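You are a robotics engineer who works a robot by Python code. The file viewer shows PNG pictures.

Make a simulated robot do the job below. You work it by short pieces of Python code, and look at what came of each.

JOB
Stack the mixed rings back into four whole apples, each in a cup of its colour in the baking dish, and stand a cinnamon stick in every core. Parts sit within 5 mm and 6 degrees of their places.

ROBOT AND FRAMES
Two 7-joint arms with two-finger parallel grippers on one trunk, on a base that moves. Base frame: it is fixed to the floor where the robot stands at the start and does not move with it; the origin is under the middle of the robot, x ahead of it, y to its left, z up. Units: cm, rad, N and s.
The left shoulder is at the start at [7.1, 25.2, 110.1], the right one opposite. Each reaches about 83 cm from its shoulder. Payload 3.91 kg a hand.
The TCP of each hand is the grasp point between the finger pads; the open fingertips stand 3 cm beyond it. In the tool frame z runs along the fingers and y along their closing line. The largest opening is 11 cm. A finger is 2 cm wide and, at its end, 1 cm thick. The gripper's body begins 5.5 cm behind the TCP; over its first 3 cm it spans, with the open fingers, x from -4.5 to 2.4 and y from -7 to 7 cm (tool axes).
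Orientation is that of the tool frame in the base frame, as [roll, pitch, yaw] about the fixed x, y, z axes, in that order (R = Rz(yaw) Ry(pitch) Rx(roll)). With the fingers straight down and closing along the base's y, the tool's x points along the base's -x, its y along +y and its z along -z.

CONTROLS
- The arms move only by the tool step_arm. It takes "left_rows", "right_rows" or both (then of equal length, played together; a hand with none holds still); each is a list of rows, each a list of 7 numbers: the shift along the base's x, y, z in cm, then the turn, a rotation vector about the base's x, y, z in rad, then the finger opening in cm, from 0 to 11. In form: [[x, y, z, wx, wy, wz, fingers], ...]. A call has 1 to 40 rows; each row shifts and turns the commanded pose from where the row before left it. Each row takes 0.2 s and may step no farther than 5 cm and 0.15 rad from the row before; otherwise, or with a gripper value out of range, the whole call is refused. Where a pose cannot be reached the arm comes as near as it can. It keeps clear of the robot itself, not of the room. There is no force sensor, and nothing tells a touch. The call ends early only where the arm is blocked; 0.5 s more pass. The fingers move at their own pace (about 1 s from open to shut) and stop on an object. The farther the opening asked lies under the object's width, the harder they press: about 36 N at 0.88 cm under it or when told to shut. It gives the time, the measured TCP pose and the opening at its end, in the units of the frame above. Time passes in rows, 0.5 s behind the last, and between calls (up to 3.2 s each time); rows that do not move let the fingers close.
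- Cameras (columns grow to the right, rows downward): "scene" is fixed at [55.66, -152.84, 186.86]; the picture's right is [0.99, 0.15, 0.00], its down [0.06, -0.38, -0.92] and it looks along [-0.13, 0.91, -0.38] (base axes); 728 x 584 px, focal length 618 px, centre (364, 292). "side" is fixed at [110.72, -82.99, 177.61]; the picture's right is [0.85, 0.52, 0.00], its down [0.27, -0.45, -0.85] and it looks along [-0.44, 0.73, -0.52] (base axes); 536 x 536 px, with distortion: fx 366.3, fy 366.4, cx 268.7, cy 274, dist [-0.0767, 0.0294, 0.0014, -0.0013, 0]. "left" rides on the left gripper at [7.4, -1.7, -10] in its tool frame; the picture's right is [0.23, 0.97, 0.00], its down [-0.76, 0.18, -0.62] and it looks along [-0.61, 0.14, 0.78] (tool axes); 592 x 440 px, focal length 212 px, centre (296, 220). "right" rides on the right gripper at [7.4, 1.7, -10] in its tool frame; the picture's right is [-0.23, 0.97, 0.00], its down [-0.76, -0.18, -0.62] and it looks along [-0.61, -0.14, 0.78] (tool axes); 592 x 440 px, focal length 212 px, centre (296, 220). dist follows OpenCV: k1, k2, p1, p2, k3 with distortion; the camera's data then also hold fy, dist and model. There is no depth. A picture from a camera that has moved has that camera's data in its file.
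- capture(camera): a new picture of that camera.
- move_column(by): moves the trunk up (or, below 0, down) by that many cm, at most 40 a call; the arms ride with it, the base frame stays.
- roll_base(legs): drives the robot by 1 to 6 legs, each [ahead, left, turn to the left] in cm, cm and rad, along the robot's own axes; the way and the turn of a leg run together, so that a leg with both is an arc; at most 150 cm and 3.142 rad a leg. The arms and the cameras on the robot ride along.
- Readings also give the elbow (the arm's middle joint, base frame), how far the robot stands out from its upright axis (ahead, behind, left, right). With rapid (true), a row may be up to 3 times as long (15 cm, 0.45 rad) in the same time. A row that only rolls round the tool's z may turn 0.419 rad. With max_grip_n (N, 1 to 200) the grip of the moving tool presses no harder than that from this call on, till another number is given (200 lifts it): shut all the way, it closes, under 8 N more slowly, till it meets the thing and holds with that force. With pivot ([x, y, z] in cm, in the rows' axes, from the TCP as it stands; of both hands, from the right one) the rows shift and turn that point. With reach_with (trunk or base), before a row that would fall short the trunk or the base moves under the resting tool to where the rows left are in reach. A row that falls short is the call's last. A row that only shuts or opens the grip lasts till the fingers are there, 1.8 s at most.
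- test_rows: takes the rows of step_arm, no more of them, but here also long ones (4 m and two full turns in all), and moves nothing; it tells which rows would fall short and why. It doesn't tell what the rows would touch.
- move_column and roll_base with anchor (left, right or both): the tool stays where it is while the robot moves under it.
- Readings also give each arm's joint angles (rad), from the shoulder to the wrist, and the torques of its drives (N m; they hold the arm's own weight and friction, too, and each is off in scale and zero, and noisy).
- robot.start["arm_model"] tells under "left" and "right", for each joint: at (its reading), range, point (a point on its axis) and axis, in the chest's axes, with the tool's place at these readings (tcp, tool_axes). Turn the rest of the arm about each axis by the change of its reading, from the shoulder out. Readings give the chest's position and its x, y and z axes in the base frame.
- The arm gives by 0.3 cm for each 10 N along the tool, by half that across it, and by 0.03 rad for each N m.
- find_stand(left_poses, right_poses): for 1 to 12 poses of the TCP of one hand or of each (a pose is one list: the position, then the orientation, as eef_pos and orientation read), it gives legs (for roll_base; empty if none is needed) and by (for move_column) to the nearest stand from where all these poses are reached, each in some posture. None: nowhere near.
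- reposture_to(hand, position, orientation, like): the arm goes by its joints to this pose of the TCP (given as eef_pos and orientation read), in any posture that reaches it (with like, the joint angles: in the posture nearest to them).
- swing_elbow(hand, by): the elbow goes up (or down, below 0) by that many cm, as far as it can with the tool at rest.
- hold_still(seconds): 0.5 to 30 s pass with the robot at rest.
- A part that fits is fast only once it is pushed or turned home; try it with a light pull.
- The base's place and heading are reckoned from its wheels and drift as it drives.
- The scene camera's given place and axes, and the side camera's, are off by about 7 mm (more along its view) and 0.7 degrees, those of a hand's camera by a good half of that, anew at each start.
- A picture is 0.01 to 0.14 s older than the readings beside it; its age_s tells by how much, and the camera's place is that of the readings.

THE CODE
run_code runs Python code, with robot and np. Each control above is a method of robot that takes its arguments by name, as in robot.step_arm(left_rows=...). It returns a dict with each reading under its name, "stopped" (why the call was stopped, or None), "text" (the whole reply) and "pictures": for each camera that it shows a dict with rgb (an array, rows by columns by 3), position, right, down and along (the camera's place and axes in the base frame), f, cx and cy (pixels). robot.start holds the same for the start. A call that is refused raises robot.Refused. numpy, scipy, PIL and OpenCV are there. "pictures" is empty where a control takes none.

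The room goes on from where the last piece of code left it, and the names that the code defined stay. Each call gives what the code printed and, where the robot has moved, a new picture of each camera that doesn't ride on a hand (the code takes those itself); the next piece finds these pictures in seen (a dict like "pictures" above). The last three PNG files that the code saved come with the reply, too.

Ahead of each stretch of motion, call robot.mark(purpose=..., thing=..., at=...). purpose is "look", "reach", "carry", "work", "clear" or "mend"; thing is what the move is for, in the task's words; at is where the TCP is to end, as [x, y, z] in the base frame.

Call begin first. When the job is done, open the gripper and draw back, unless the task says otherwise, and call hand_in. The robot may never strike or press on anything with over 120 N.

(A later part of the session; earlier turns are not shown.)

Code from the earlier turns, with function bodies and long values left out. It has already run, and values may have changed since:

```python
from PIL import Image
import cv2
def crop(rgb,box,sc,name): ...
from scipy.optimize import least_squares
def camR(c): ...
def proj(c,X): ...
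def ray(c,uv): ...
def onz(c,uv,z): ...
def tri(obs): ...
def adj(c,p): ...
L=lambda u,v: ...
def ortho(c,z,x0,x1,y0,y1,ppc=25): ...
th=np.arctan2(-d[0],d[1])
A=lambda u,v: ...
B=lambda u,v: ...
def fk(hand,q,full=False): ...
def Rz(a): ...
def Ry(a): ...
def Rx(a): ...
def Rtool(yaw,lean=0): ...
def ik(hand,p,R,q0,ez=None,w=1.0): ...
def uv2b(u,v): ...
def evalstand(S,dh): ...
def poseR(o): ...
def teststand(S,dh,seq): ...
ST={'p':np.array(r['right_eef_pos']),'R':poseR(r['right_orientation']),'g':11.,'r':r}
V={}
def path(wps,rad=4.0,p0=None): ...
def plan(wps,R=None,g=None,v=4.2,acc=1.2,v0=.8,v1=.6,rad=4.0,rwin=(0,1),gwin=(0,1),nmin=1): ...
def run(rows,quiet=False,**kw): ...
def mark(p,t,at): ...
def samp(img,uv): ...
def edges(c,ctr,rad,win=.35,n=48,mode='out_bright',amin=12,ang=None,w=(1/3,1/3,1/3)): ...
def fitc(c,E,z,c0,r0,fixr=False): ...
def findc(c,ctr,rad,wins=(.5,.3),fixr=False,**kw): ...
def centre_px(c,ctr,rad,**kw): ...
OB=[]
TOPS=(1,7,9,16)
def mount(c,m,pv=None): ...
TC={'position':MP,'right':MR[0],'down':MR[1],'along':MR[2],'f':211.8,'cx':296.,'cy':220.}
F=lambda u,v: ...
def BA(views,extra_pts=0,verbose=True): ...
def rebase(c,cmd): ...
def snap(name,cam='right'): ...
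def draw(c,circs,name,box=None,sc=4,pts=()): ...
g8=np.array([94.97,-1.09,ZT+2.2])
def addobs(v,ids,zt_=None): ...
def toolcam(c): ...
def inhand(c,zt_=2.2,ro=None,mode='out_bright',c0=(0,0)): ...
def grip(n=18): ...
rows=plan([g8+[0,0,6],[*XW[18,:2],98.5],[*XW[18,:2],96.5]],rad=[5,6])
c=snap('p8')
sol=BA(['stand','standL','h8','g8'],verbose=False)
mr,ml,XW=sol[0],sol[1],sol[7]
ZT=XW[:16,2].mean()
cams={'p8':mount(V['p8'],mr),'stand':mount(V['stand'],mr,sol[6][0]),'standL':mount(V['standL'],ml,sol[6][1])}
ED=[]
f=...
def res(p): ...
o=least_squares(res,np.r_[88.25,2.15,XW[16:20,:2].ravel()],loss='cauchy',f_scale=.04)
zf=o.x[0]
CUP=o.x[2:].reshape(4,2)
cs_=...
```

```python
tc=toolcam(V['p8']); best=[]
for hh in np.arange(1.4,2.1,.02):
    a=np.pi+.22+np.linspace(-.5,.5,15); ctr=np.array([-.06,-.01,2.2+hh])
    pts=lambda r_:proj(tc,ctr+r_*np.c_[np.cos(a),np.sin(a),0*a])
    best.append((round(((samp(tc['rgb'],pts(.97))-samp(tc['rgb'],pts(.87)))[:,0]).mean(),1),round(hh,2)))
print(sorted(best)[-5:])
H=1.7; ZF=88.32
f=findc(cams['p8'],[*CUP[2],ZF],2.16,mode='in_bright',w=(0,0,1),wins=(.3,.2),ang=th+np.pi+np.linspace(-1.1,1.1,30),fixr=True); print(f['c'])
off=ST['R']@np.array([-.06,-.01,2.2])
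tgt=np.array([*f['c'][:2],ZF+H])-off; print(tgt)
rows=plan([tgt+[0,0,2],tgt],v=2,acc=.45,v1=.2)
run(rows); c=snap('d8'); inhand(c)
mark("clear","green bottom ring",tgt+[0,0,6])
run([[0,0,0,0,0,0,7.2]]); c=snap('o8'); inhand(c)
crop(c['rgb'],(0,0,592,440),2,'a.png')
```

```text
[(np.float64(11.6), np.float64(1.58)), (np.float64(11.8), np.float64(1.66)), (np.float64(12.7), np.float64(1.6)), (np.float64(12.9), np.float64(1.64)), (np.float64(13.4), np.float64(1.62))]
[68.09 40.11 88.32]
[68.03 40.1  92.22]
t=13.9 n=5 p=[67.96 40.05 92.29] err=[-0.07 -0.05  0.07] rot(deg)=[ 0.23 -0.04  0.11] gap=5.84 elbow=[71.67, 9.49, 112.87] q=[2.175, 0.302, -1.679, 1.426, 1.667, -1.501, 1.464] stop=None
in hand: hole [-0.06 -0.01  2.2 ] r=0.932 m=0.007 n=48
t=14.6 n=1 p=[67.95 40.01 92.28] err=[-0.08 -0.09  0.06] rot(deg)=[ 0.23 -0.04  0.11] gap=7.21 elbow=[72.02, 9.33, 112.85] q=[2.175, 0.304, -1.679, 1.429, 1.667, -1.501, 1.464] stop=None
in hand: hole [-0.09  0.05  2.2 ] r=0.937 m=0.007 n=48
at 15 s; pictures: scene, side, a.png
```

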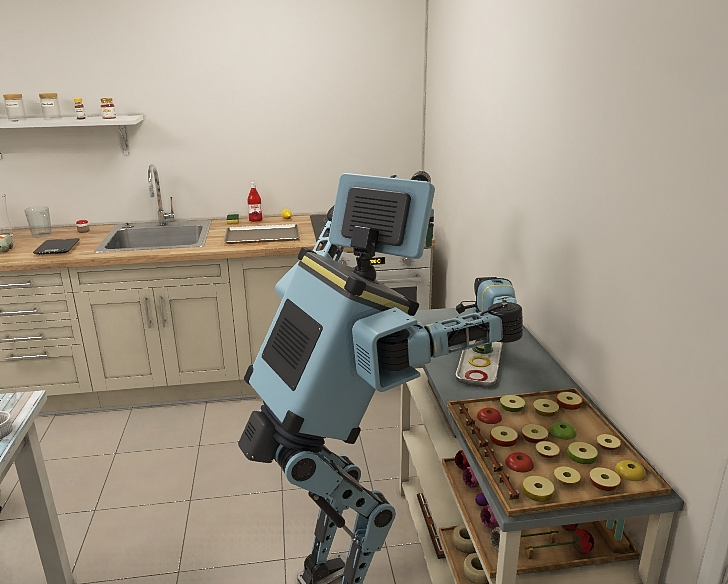

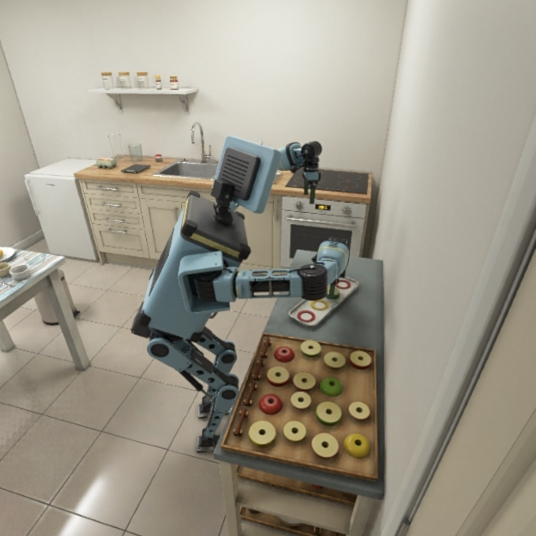

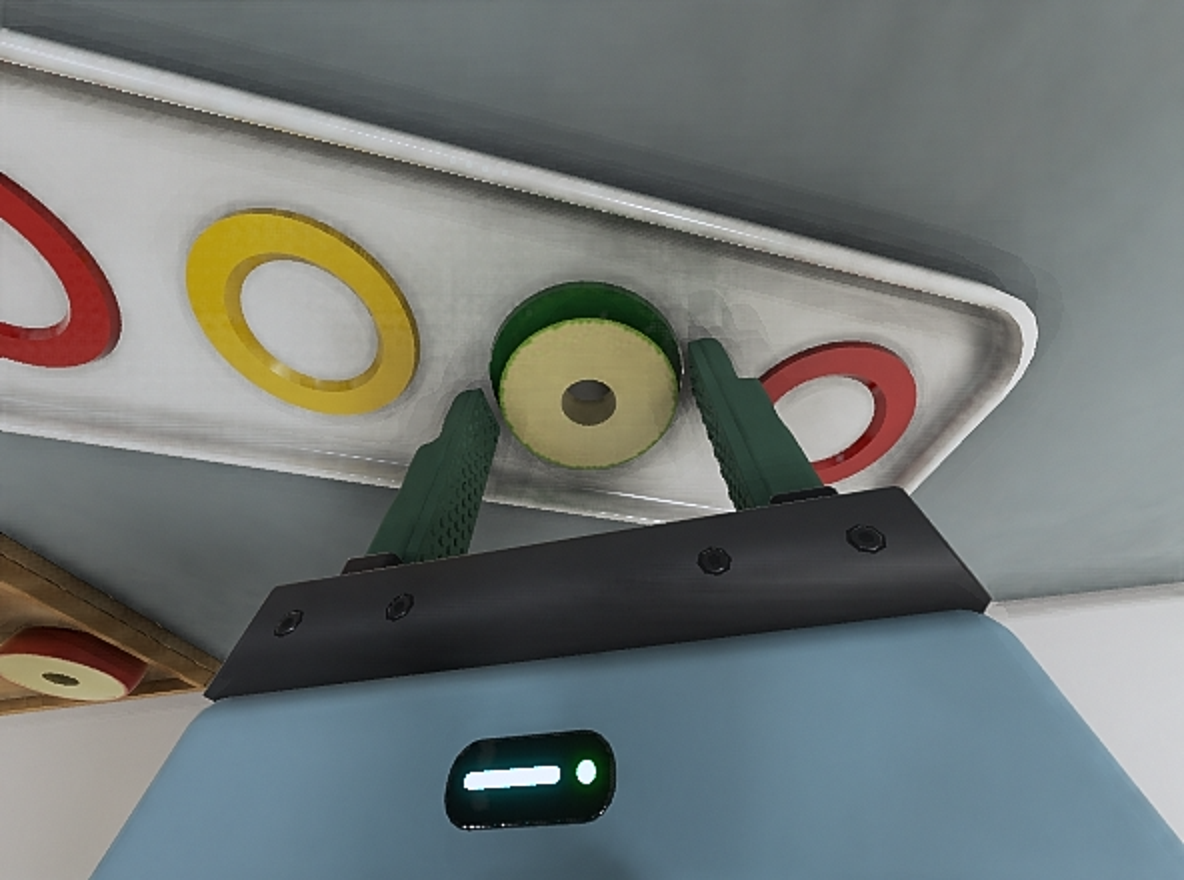

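```python
RAD={i:3.62 for i in range(1,17)}; RAD.update({i:3.08 for i in (8,10,12,14)})
LEFT=set(range(1,17))-{8}
def clear(i,yaw,gap,left):
    Rl=Rz(yaw)[:2,:2]; best=(99,0)
    for j in left:
        if j==i: continue
        d=np.abs(Rl.T@(XW[j-1,:2]-XW[i-1,:2])); dx=max(d[0]-1,0); dy=max(d[1]-(gap/2+1.05),gap/2-d[1],0)
        best=min(best,(round(np.hypot(dx,dy)-RAD[j],2),j))
    return best
left=set(LEFT)
for i in (14,10,12,2,3,6,15,11,13,4,5,7,16,1,9):
    gap=2*RAD[i]+1.3
    print(i,[(a,float(clear(i,th+np.radians(a),gap,left)[0])) for a in (-60,-45,-30,-15,0,15,30,45)]); left.discard(i)
NAME={8:'green bottom ring',14:'yellow bottom ring',10:'red bottom ring',12:'red bottom ring',2:'green second ring',3:'yellow second ring',6:'red second ring',15:'red second ring',11:'green third ring',13:'yellow third ring',4:'red third ring',5:'red third ring',7:'green top ring',16:'yellow top ring',1:'red top ring',9:'red top ring'}
CN=['near red cup','yellow cup','green cup','far red cup']
def outer(c,ctr,rad,**kw): return findc(c,ctr,rad,mode='in_bright',wins=(.25,.2),w=(.4,.4,.2),**kw)
def to_ring(i,yaw=None,zc=98.5,zh=97.0,via=(),gap=None):
    yaw=th if yaw is None else yaw
    hov=np.array([*XW[i-1,:2],zh]); p=ST['p']
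    mark("reach",NAME[i],[*XW[i-1,:2],ZT+2.2])
    wps=[[p[0],p[1],zc]]+list(via)+[[*hov[:2],max(zh+1.5,min(zc,zh+3))],hov]
    rows=plan(wps,Rtool(yaw),gap or 2*RAD[i]+1.4,rad=[4]+[10]*len(via)+[6],rwin=(.15,.9),gwin=(.2,.21),v0=1.0)
    t=robot.test_rows(right_rows=rows)['text']
    if 'every row' not in t: print(t); raise RuntimeError
    run(rows); c=snap(f'h{i}')
    f=findc(c,[*XW[i-1,:2],ZT],.93,mode='any' if i in TOPS else 'out_bright',amin=6)
    print('ring',i,f['c'],'map diff',f['c']-XW[i-1],round(f['r'],3),round(f['m'],3),f['n'])
    ST['ring']=f['c']; crop(c['rgb'],(0,0,592,300),2,'a.png'); return c
c=to_ring(14)
```

```text
14 [(-60, 0.25), (-45, 0.73), (-30, 1.71), (-15, 2.54), (0, 2.64), (15, 2.55), (30, 1.63), (45, 0.67)]
10 [(-60, 0.24), (-45, 0.71), (-30, -0.35), (-15, -0.96), (0, -0.88), (15, -0.96), (30, -0.37), (45, 0.66)]
12 [(-60, 0.22), (-45, 0.69), (-30, 1.67), (-15, 2.0), (0, 2.09), (15, 2.0), (30, 2.44), (45, 2.97)]
2 [(-60, 0.26), (-45, 0.38), (-30, 1.24), (-15, 2.5), (0, 3.77), (15, 2.52), (30, 1.27), (45, 0.42)]
3 [(-60, -0.3), (-45, 0.36), (-30, 1.55), (-15, 1.49), (0, 1.55), (15, 1.5), (30, 2.07), (45, 2.96)]
6 [(-60, -0.06), (-45, 1.08), (-30, 2.42), (-15, 3.56), (0, 4.59), (15, 3.45), (30, 2.31), (45, 0.97)]
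15 [(-60, -0.29), (-45, 0.37), (-30, 1.55), (-15, 1.49), (0, 1.56), (15, 1.5), (30, 2.08), (45, 2.98)]
11 [(-60, 4.43), (-45, 3.1), (-30, 2.02), (-15, 1.47), (0, 1.54), (15, 1.48), (30, 2.06), (45, 2.72)]
13 [(-60, 4.42), (-45, 3.09), (-30, 2.02), (-15, 1.47), (0, 1.53), (15, 1.48), (30, 2.06), (45, 3.15)]
4 [(-60, 6.64), (-45, 6.32), (-30, 6.39), (-15, 6.4), (0, 6.95), (15, 7.93), (30, 9.2), (45, 10.46)]
5 [(-60, 4.43), (-45, 3.1), (-30, 2.03), (-15, 1.47), (0, 1.54), (15, 1.48), (30, 2.05), (45, 3.14)]
7 [(-60, 10.83), (-45, 10.75), (-30, 11.09), (-15, 11.87), (0, 11.55), (15, 11.36), (30, 11.09), (45, 10.77)]
16 [(-60, 18.75), (-45, 19.9), (-30, 21.23), (-15, 21.92), (0, 20.67), (15, 19.39), (30, 18.35), (45, 17.66)]
1 [(-60, 14.29), (-45, 13.15), (-30, 12.34), (-15, 11.96), (0, 12.04), (15, 11.97), (30, 12.36), (45, 13.18)]
9 [(-60, 99.0), (-45, 99.0), (-30, 99.0), (-15, 99.0), (0, 99.0), (15, 99.0), (30, 99.0), (45, 99.0)]
t=19.2 n=21 p=[ 85.79 -26.85  96.9 ] err=[-0.08 -0.04 -0.1 ] rot(deg)=[-0.09  0.15  0.11] gap=7.56 elbow=[57.02, -35.26, 108.45] q=[2.299, 1.874, -1.52, 1.587, 1.511, -1.822, 0.051] stop=None
ring 14 [ 85.8  -26.84  90.29] map diff [-0.07 -0.03  0.01] 0.928 0.008 48
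at 19 s; pictures: scene, side, a.png
```

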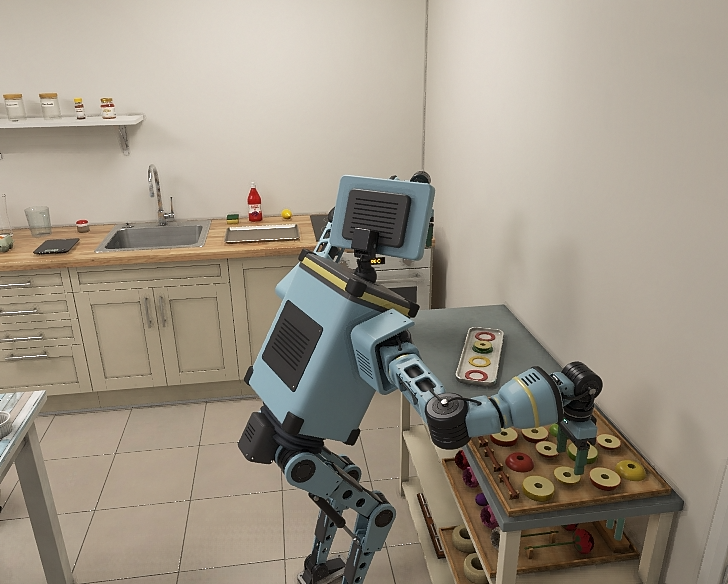

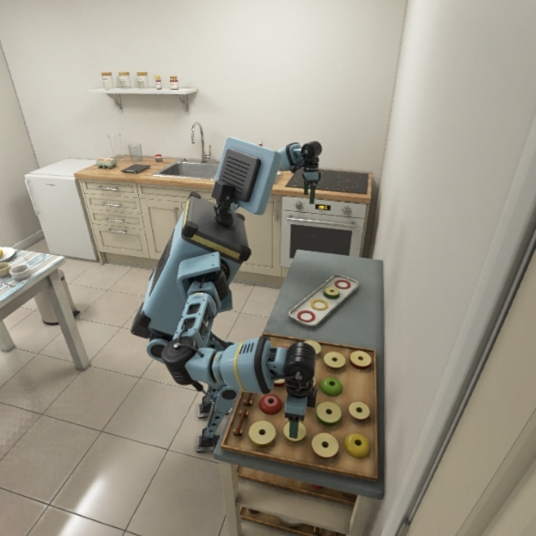

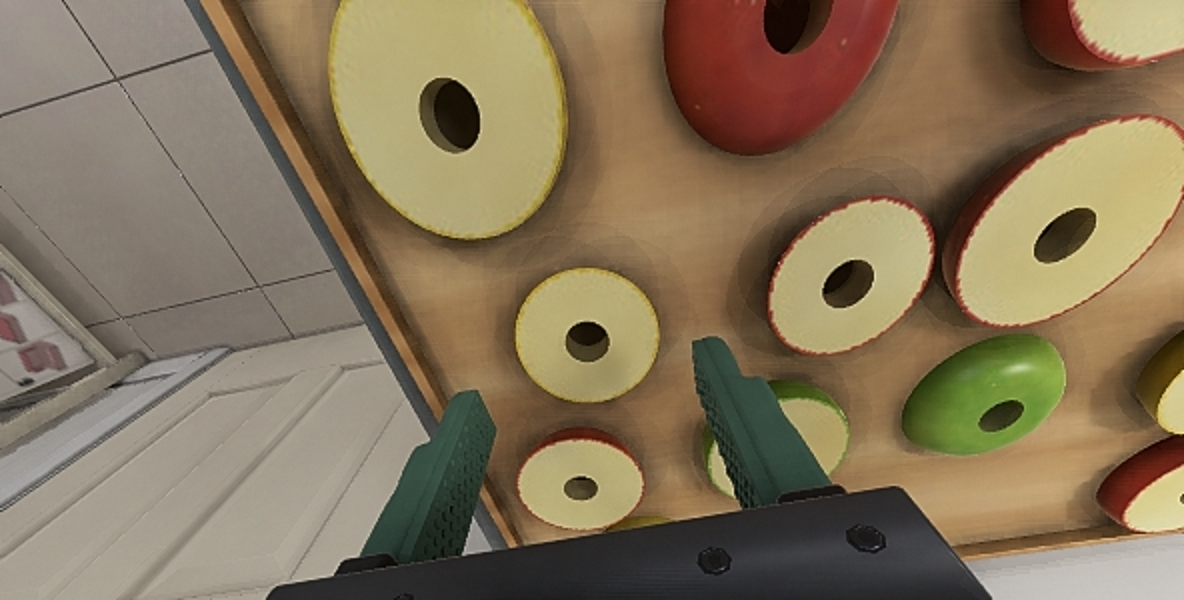

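```python
addobs('h14',[14,13,10,6,15,7])
H=1.68
def tested(rows):
    t=robot.test_rows(right_rows=rows)['text']
    if 'every row' not in t: print(t); raise RuntimeError('reach')
    return rows
def pick(i,zt_=2.2,n=18):
    g=np.array([*ST['ring'][:2],ZT])-ST['R']@[0,0,zt_]
    rows=plan([g+[0,0,2],g],v=2.2,acc=.55,v1=.3)
    rows.append([0,0,0,0,0,0,float(ST['g'])]) if False else None
    run(rows,quiet=True); c=snap(f'g{i}')
    f=findc(c,[*g[:2],ZT],.93,mode='any' if i in TOPS else 'out_bright',amin=6); print('at grasp',f['c']-[*g[:2],ZT],round(f['r'],3))
    grip(n); c=snap(f'k{i}'); inhand(c,zt_,mode='any' if i in TOPS else 'out_bright'); ST['zt']=zt_
def carry(i,k,layer,zc=98.5,via=(),dh=4.2,yaw=None):
    p=ST['p']; zp=ZF+H*(layer+1)+ST['zt']; hov=np.array([*CUP[k],zp+dh]); zc2=max(zc,zp+dh+1.5)
    mark("carry",NAME[i]+' to the '+CN[k],[*CUP[k],zp])
    rows=plan([[p[0],p[1],zc]]+list(via)+[[*CUP[k],zc2],hov],Rtool(th if yaw is None else yaw),rad=[4]+[10]*len(via)+[6],rwin=(.15,.85))
    run(tested(rows)); c=snap(f'p{i}'); ST['held']=inhand(c,ST['zt'],mode='any' if i in TOPS else 'out_bright')['c']
    crop(c['rgb'],(0,0,592,300),2,'b.png'); return c
def cupfit(c,k):
    ya=np.arctan2(ST['R'][1,0],ST['R'][0,0])
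    f=findc(c,[*CUP[k],ZF],2.16,mode='in_bright',w=(0,0,1),wins=(.3,.2),ang=ya+np.linspace(-1.1,1.1,30),fixr=True)
    print('cup',f['c'],f['c'][:2]-CUP[k],round(f['m'],3),f['n']); return f['c'][:2]
def place(i,xy,layer,opening=None,dz=0):
    tgt=np.array([*xy,ZF+H*(layer+1)+dz])-ST['R']@ST['held']
    rows=plan([tgt+[0,0,2],tgt],v=2,acc=.45,v1=.2)
    run(rows); md='any' if i in TOPS else 'out_bright'; c=snap(f'd{i}'); inhand(c,ST['zt'],mode=md)
    mark("clear",NAME[i],tgt+[0,0,5])
    run([[0,0,0,0,0,0,opening or round(ST['r']['right_finger_gap']+1.2,2)]],quiet=True); c=snap(f'o{i}'); inhand(c,ST['zt'],mode=md)
    crop(c['rgb'],(0,0,592,300),2,'c.png'); LEFT.discard(i)
pick(14); c=carry(14,1,0); xy=cupfit(c,1)
```

```text
at grasp [ 0.07 -0.01  0.  ] 0.933
t=21.8 n=1 p=[ 85.75 -26.81  92.45] err=[-0.05  0.03 -0.04] rot(deg)=[-0.09  0.15  0.11] gap=5.89 elbow=[56.26, -35.69, 108.46] q=[2.25, 1.902, -1.62, 1.611, 1.524, -1.677, 0.054] stop=None
in hand: hole [-0.07 -0.01  2.2 ] r=0.927 m=0.005 n=48
t=26.1 n=19 p=[66.68 30.65 96.31] err=[-0.16  0.08 -0.09] rot(deg)=[-0.09  0.15  0.11] gap=5.89 elbow=[74.65, 0.86, 113.72] q=[2.217, 0.576, -1.566, 1.826, 1.695, -1.614, 1.599] stop=None
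in hand: hole [-0.07 -0.01  2.2 ] r=0.930 m=0.007 n=48
cup [66.92 30.52 88.32] [ 0.08 -0.05] 0.008 30
at 26 s; pictures: scene, side, b.png
```

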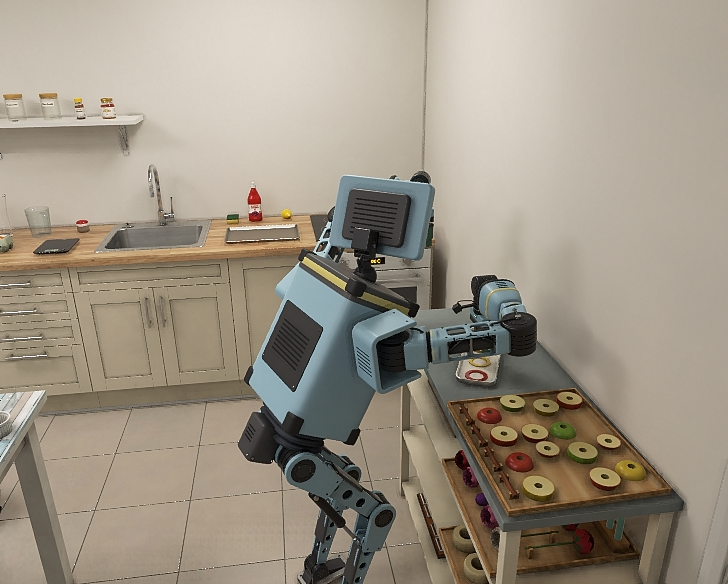

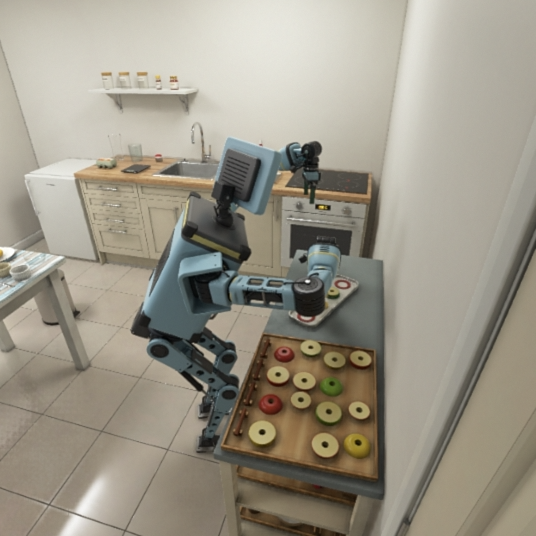

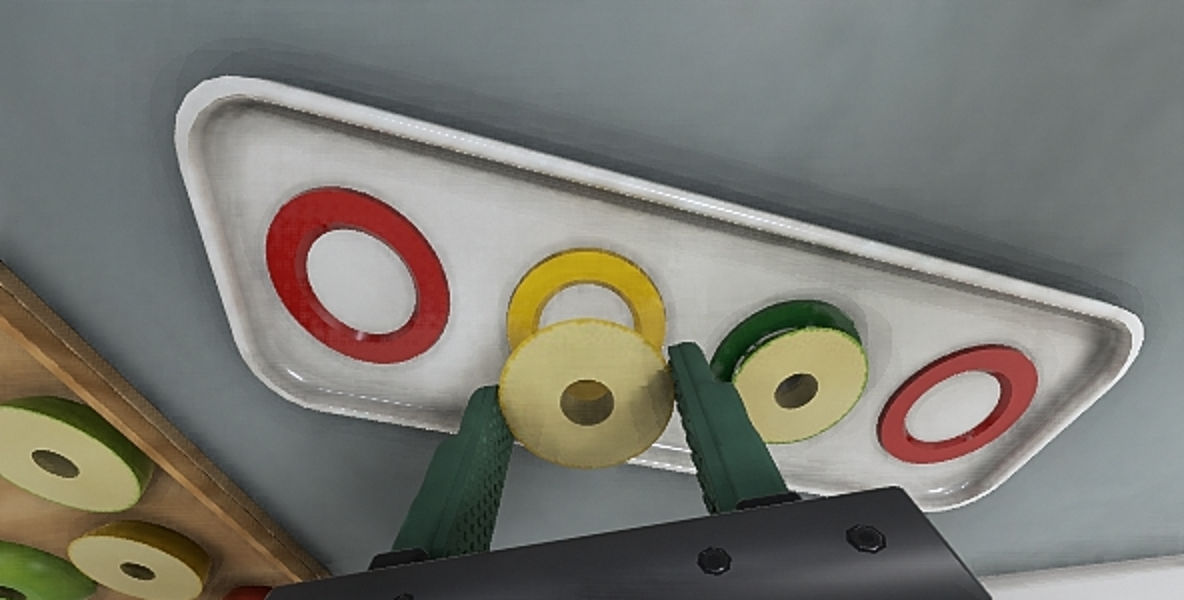

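```python
f=findc(c,[*CUP[2],ZF+H],.93); print('green',f['c'],f['r'])
place(14,xy,0)
c=to_ring(10,th+np.radians(-45),gap=7.1)
for j in (10,6,9,11,5):
    f=findc(c,[*XW[j-1,:2],ZT],.93,mode='any' if j in TOPS else 'out_bright',amin=6)
    if f: print(j,f['c']-XW[j-1],f['r'],f['n'])
```

```text
green [68.15 40.14 90.  ] 0.9334553887301864
t=27.4 n=5 p=[66.74 30.75 92.34] err=[-0.11  0.25  0.14] rot(deg)=[-0.09  0.15  0.11] gap=5.89 elbow=[74.66, 0.79, 111.55] q=[2.145, 0.583, -1.599, 1.838, 1.62, -1.56, 1.602] stop=None
in hand: hole [-0.07 -0.01  2.2 ] r=0.930 m=0.007 n=48
in hand: hole [-0.13 -0.02  2.2 ] r=0.940 m=0.006 n=48
t=31.6 n=16 p=[ 82.54 -16.71  96.92] err=[ 0.    0.14 -0.08] rot(deg)=[0.11 0.14 0.06] gap=7.14 elbow=[58.04, -34.62, 109.26] q=[2.262, 1.838, -1.517, 1.888, 1.6, -1.796, 1.187] stop=None
ring 10 [ 82.6  -16.94  90.29] map diff [ 0.06 -0.09 -0.  ] 0.933 0.007 48
10 [ 0.06 -0.09 -0.  ] 0.9332310592927682 48
6 [ 0.1  -0.09 -0.01] 0.9380452849820691 48
9 [ 0.08 -0.08  0.01] 0.9393851578765803 46
11 [ 0.07 -0.09 -0.02] 0.9303730955351607 40
at 32 s; pictures: scene, side, c.png, a.png
```

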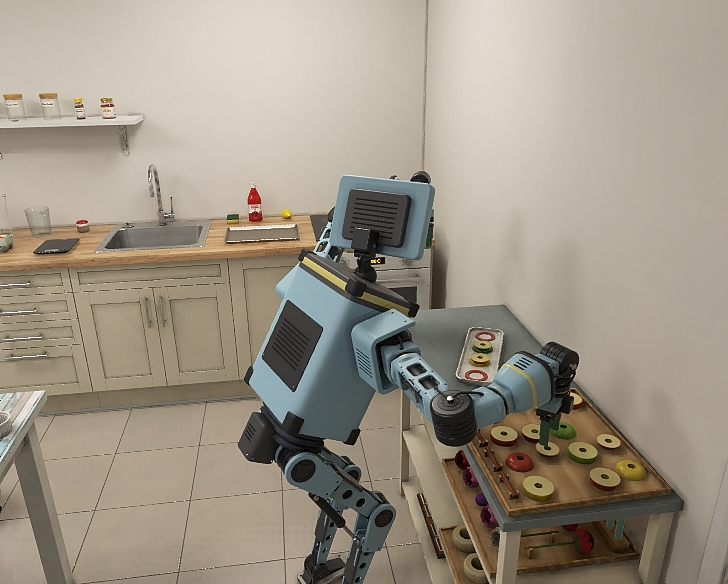

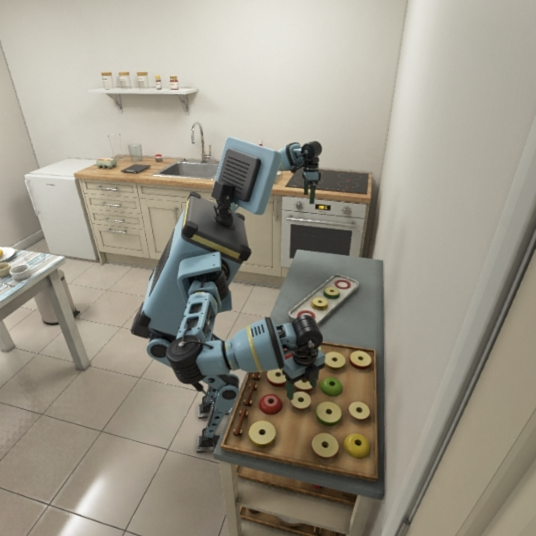

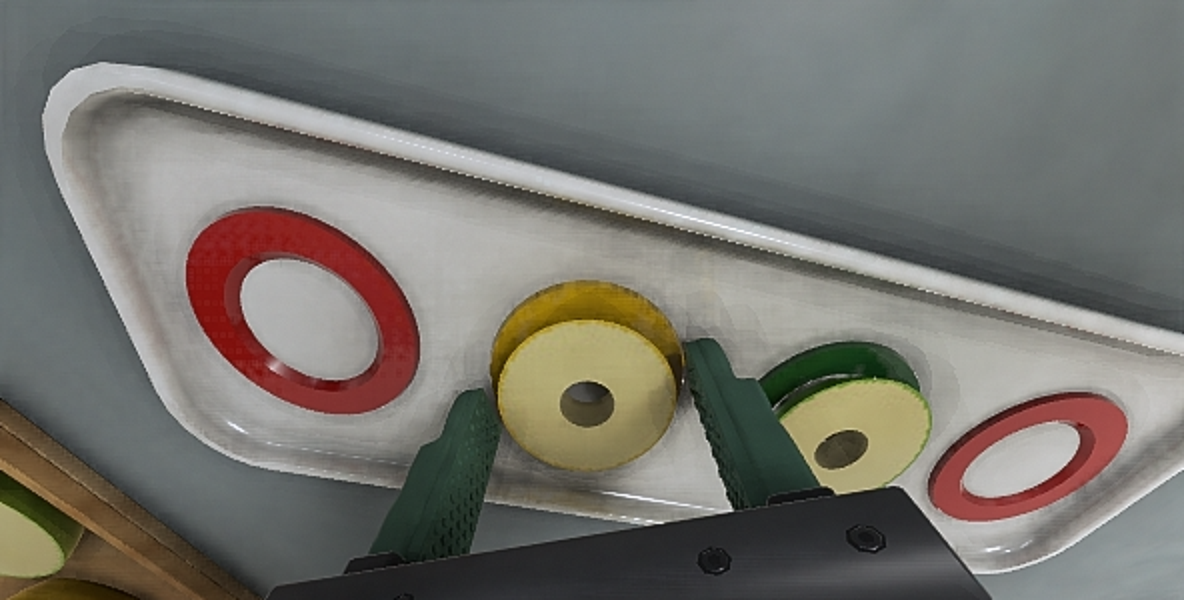

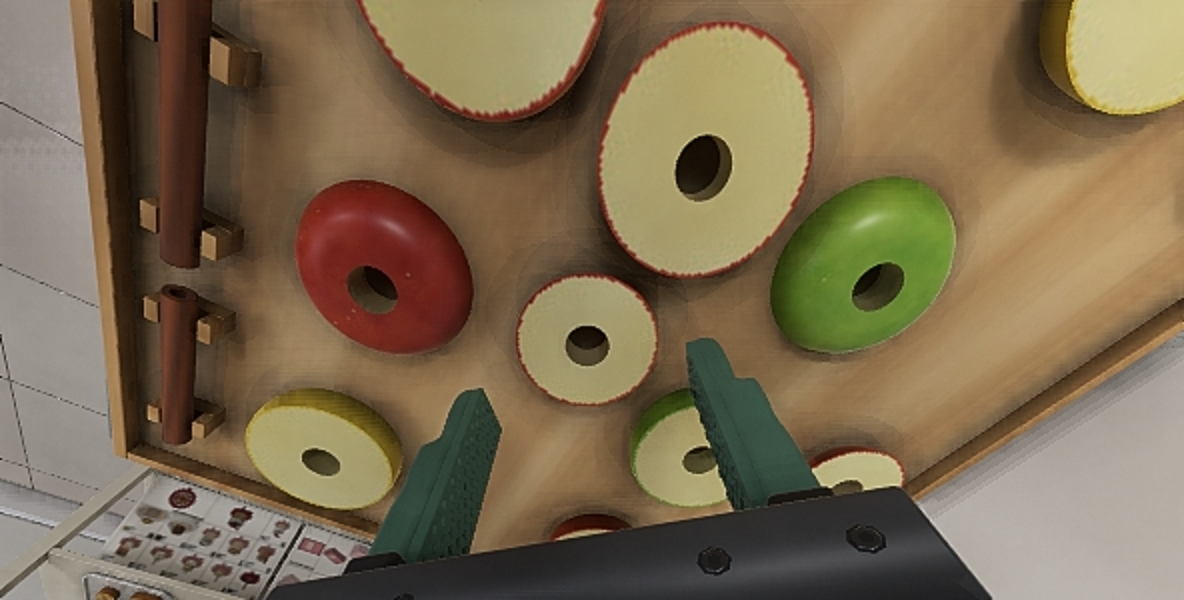

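```python
addobs('h10',[10,6,9,7,13])
pick(10); assert 5.6<ST['r']['right_finger_gap']<6.1
c=carry(10,0,0); xy=cupfit(c,0)
assert np.linalg.norm(xy-CUP[0])<.3 and np.linalg.norm(ST['held'][:2])<.25
place(10,xy,0,dz=.05,opening=6.8)
c=to_ring(12)
```

```text
at grasp [-0.02 -0.05  0.  ] 0.934
t=34.0 n=1 p=[ 82.59 -16.76  92.5 ] err=[-0.01  0.18  0.01] rot(deg)=[0.11 0.14 0.  ] gap=5.85 elbow=[57.67, -35.05, 109.41] q=[2.196, 1.857, -1.602, 1.902, 1.567, -1.649, 1.18] stop=None
in hand: hole [-0.01 -0.01  2.2 ] r=0.931 m=0.006 n=48
t=37.2 n=14 p=[65.54 21.03 96.41] err=[-0.07 -0.01  0.01] rot(deg)=[ 0.25  0.45 -0.3 ] gap=5.83 elbow=[75.19, -8.27, 113.46] q=[2.224, 0.85, -1.553, 2.155, 1.716, -1.616, 1.663] stop=None
in hand: hole [-0.02 -0.01  2.2 ] r=0.929 m=0.007 n=46
cup [65.72 21.02 88.32] [ 0.12 -0.02] 0.007 30
t=38.4 n=5 p=[65.58 20.92 92.32] err=[-0.12 -0.1   0.07] rot(deg)=[ 0.25  0.45 -0.3 ] gap=5.83 elbow=[75.25, -8.47, 111.26] q=[2.143, 0.857, -1.595, 2.166, 1.614, -1.559, 1.662] stop=None
in hand: hole [-0.02 -0.01  2.2 ] r=0.930 m=0.008 n=48
in hand: hole [0.01 0.01 2.2 ] r=0.932 m=0.005 n=48
t=42.4 n=15 p=[ 98.3  -11.52  97.11] err=[-0.12  0.02  0.11] rot(deg)=[-0.03 -0.01 -0.06] gap=7.52 elbow=[70.15, -23.66, 111.56] q=[2.22, 1.337, -1.545, 1.161, 1.538, -1.723, 0.171] stop=None
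ring 12 [ 98.54 -11.59  90.29] map diff [ 0.12 -0.05  0.  ] 0.925 0.005 48
at 42 s; pictures: scene, side, b.png, c.png, a.png
```

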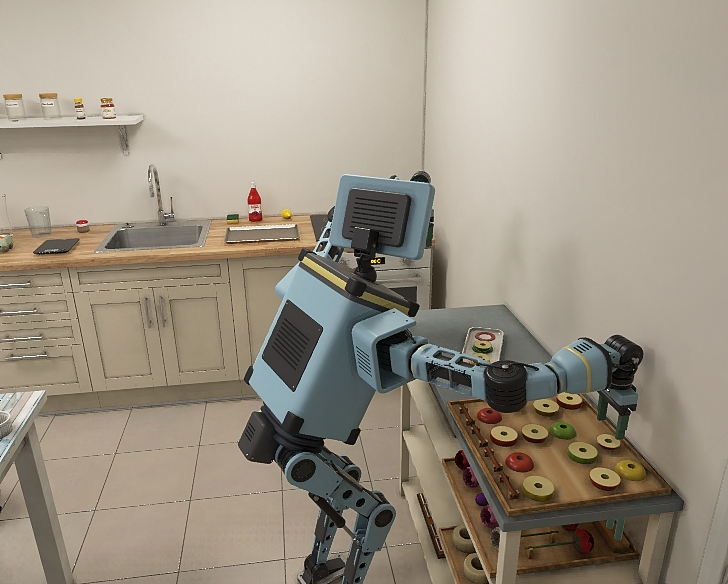

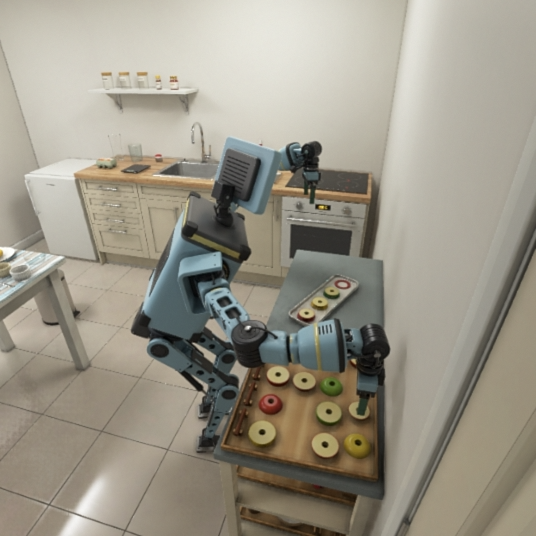

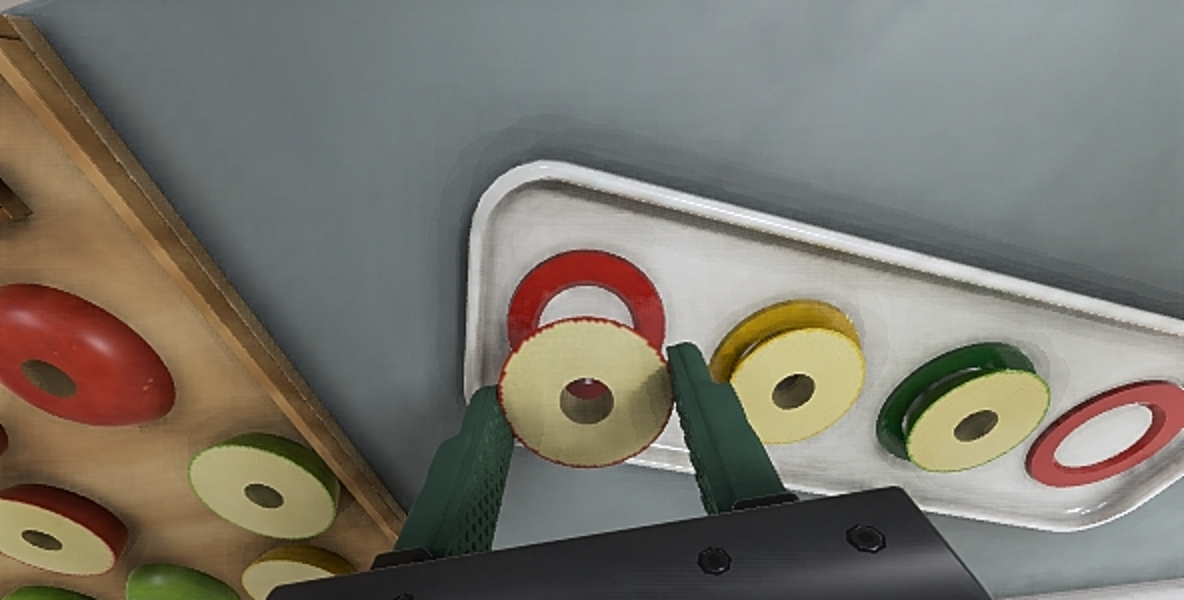

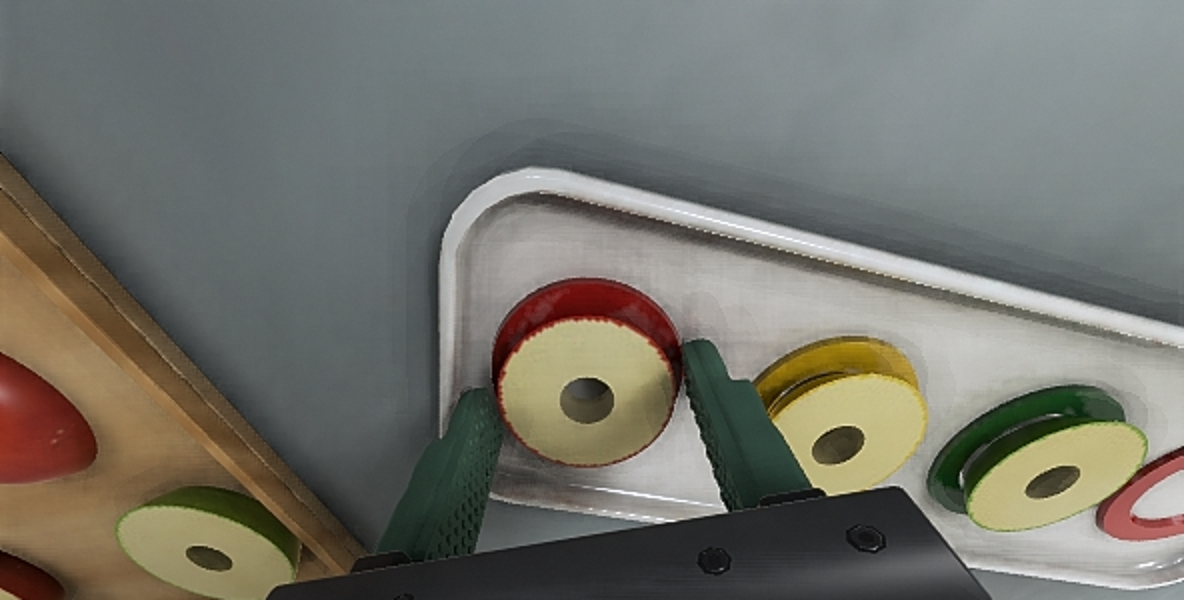

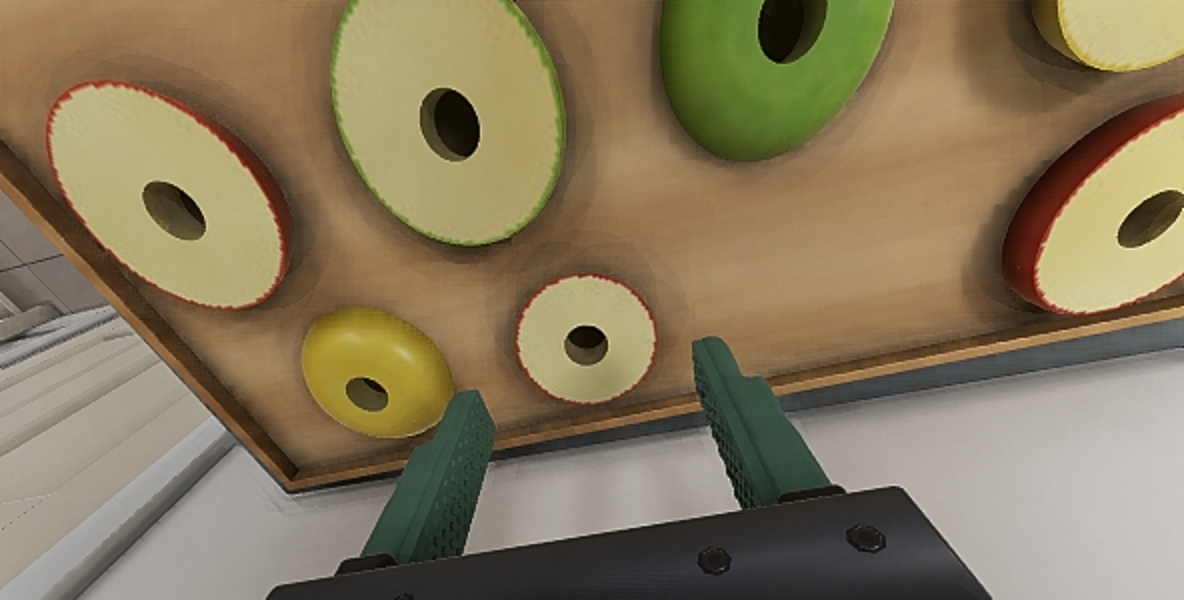

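```python
addobs('h12',[12,16,15,11])
pick(12); assert 5.6<ST['r']['right_finger_gap']<6.1
c=carry(12,3,0); xy=cupfit(c,3)
assert np.linalg.norm(xy-CUP[3])<.3 and np.linalg.norm(ST['held'][:2])<.25
place(12,xy,0,dz=.05,opening=6.8)
c=to_ring(2)
```

```text
at grasp [0.03 0.01 0.  ] 0.932
t=45.2 n=1 p=[ 98.38 -11.6   92.62] err=[-0.16 -0.01  0.13] rot(deg)=[-0.03 -0.01 -0.06] gap=5.92 elbow=[69.81, -23.64, 110.59] q=[2.117, 1.349, -1.56, 1.173, 1.562, -1.607, 0.175] stop=None
in hand: hole [-0.05 -0.01  2.2 ] r=0.928 m=0.005 n=48
t=49.9 n=21 p=[69.24 49.43 96.26] err=[-0.05 -0.15 -0.14] rot(deg)=[-0.03 -0.01 -0.12] gap=5.92 elbow=[64.64, 19.1, 112.99] q=[2.182, -0.056, -1.553, 0.789, 1.627, -1.642, 1.199] stop=None
in hand: hole [-0.05 -0.01  2.2 ] r=0.931 m=0.006 n=45
cup [69.41 49.62 88.32] [0.12 0.04] 0.006 30
t=51.2 n=5 p=[69.36 49.59 92.25] err=[ 0.   -0.02  0.  ] rot(deg)=[-0.03 -0.01 -0.06] gap=5.92 elbow=[64.91, 19.23, 111.01] q=[2.117, -0.047, -1.597, 0.806, 1.611, -1.571, 1.204] stop=None
in hand: hole [-0.05 -0.01  2.2 ] r=0.929 m=0.006 n=48
in hand: hole [-0.05 -0.    2.2 ] r=0.931 m=0.005 n=48
t=55.4 n=15 p=[75.21  4.31 96.8 ] err=[-0.13 -0.16 -0.2 ] rot(deg)=[ 0.07 -0.1  -0.06] gap=8.61 elbow=[68.79, -25.32, 110.78] q=[2.173, 1.414, -1.466, 2.183, 1.689, -1.714, 1.129] stop=None
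ring 2 [75.53  4.57 90.29] map diff [0.19 0.11 0.01] 0.936 0.007 48
at 55 s; pictures: scene, side, b.png, c.png, a.png
```

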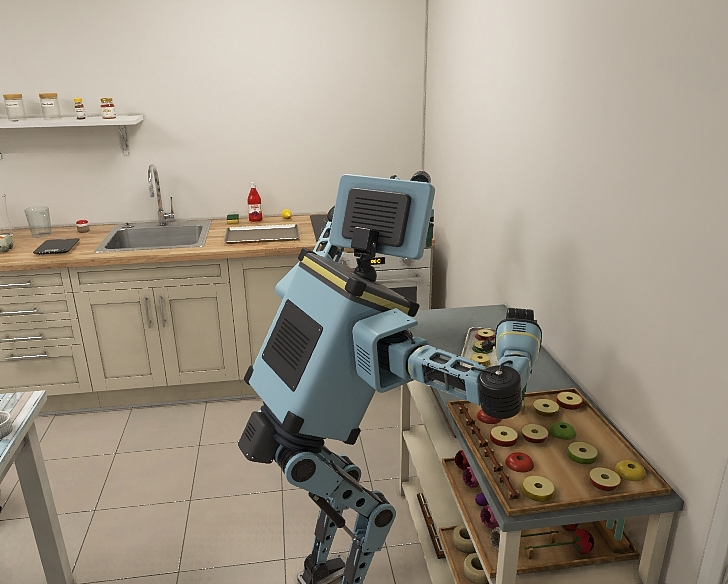

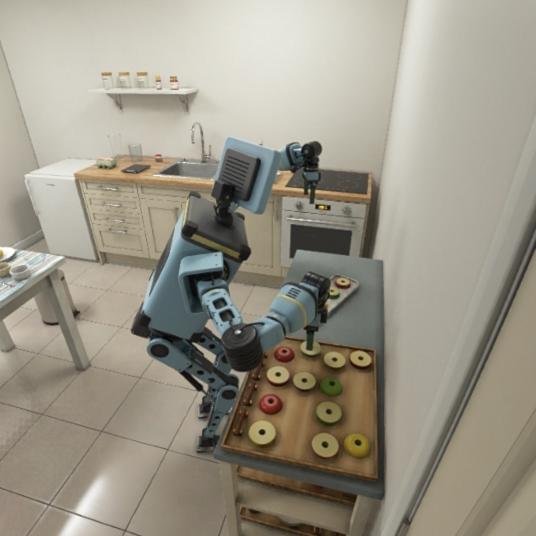

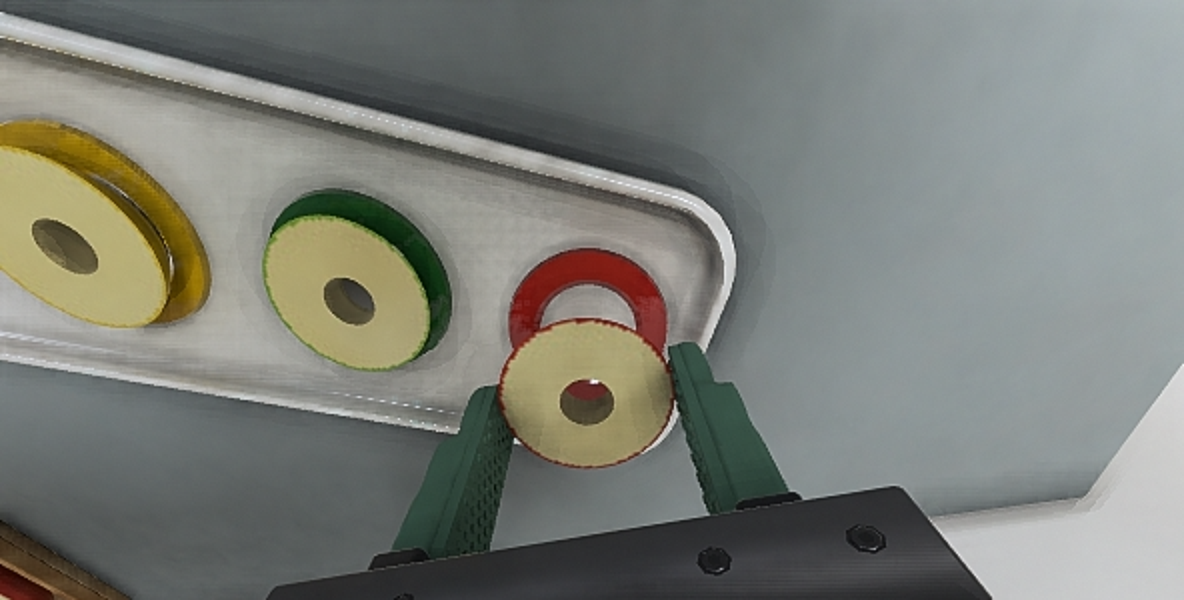

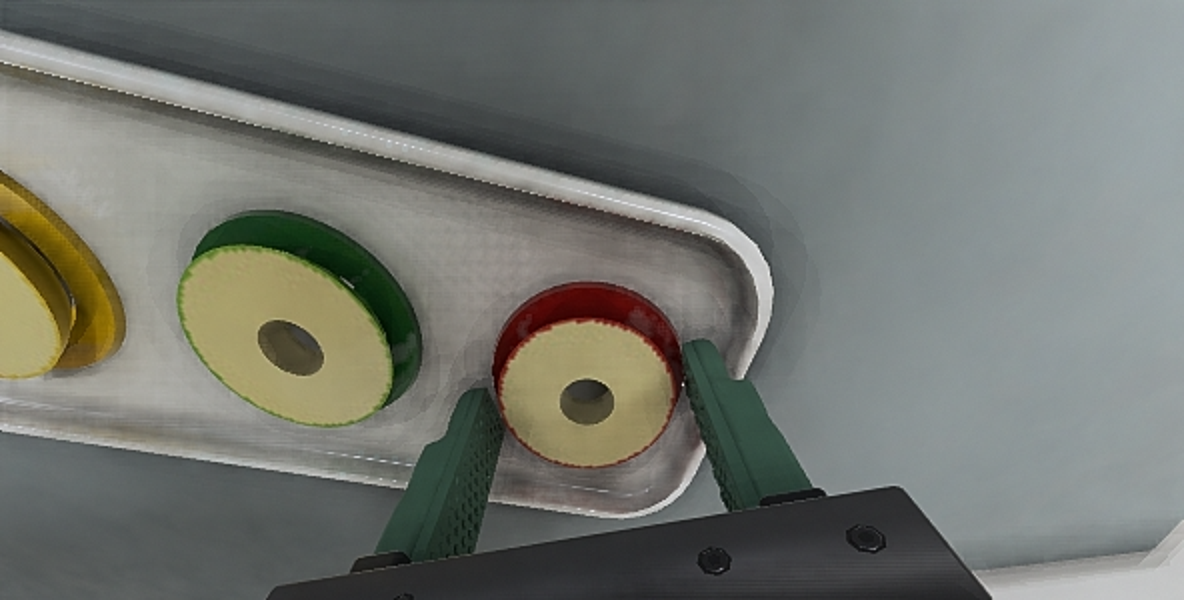

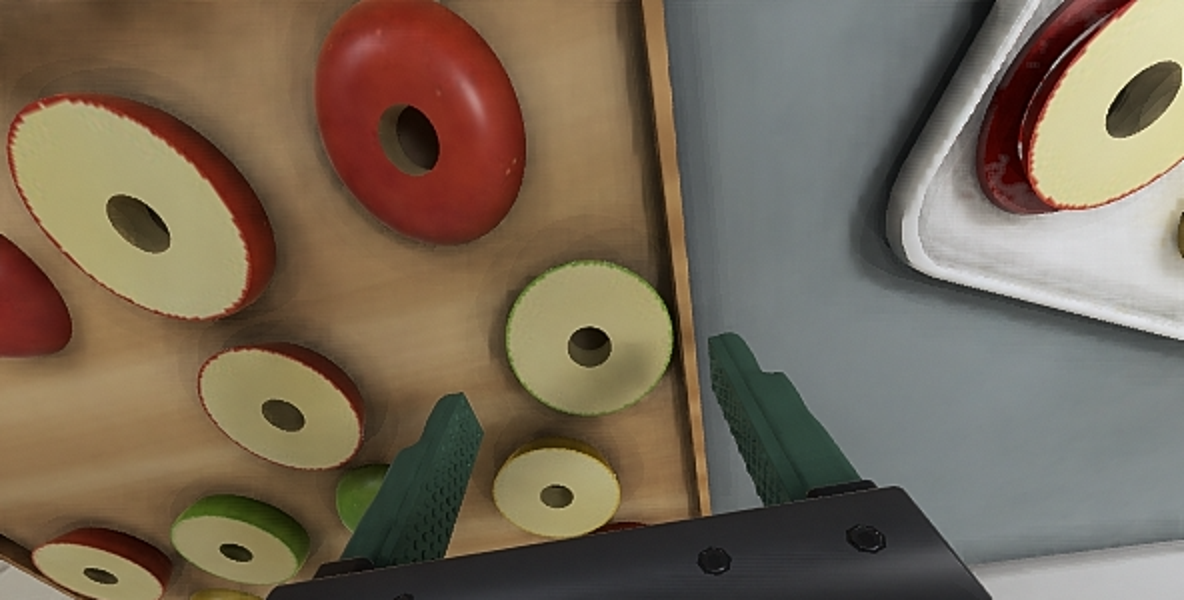

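```python
M=lambda v:mount(V[v],mr)
ims=[]
for v,box in (('h8',(430,140,490,200)),('g8',(480,170,540,230))):
    ims.append(np.array(Image.fromarray(V[v]['rgb']).crop(box).resize((600,600),Image.BICUBIC)))
Image.fromarray(np.hstack(ims)).save('a.png')
# taper overlays: bottom circle r=3.05 (cyan) and r=3.58 (magenta)
tiles=[]
for v,i in (('p10',2),('p14',3),('h10',13),('h2',11),('h2',6),('h2',15),('h2',5),('h12',4)):
    c=M(v); uv=proj(c,[*XW[i-1,:2],ZT-.6])[0]; w=40 if i in(2,3,13,11,6,15) else 75
    box=(int(uv[0]-w),int(uv[1]-w),int(uv[0]+w),int(uv[1]+w))
    im=draw(c,[([*XW[i-1,:2],ZT-H],3.05,(0,255,255)),([*XW[i-1,:2],ZT-H],3.58,(255,0,255))],None,box,5 if w==40 else 3)
    im=cv2.resize(im,(400,400)); cv2.putText(im,str(i),(5,25),0,1,(255,255,255),2); tiles.append(im)
Image.fromarray(np.vstack([np.hstack(tiles[:4]),np.hstack(tiles[4:])])).save('b.png')
```

```text
at 55 s; pictures: a.png, b.png
```

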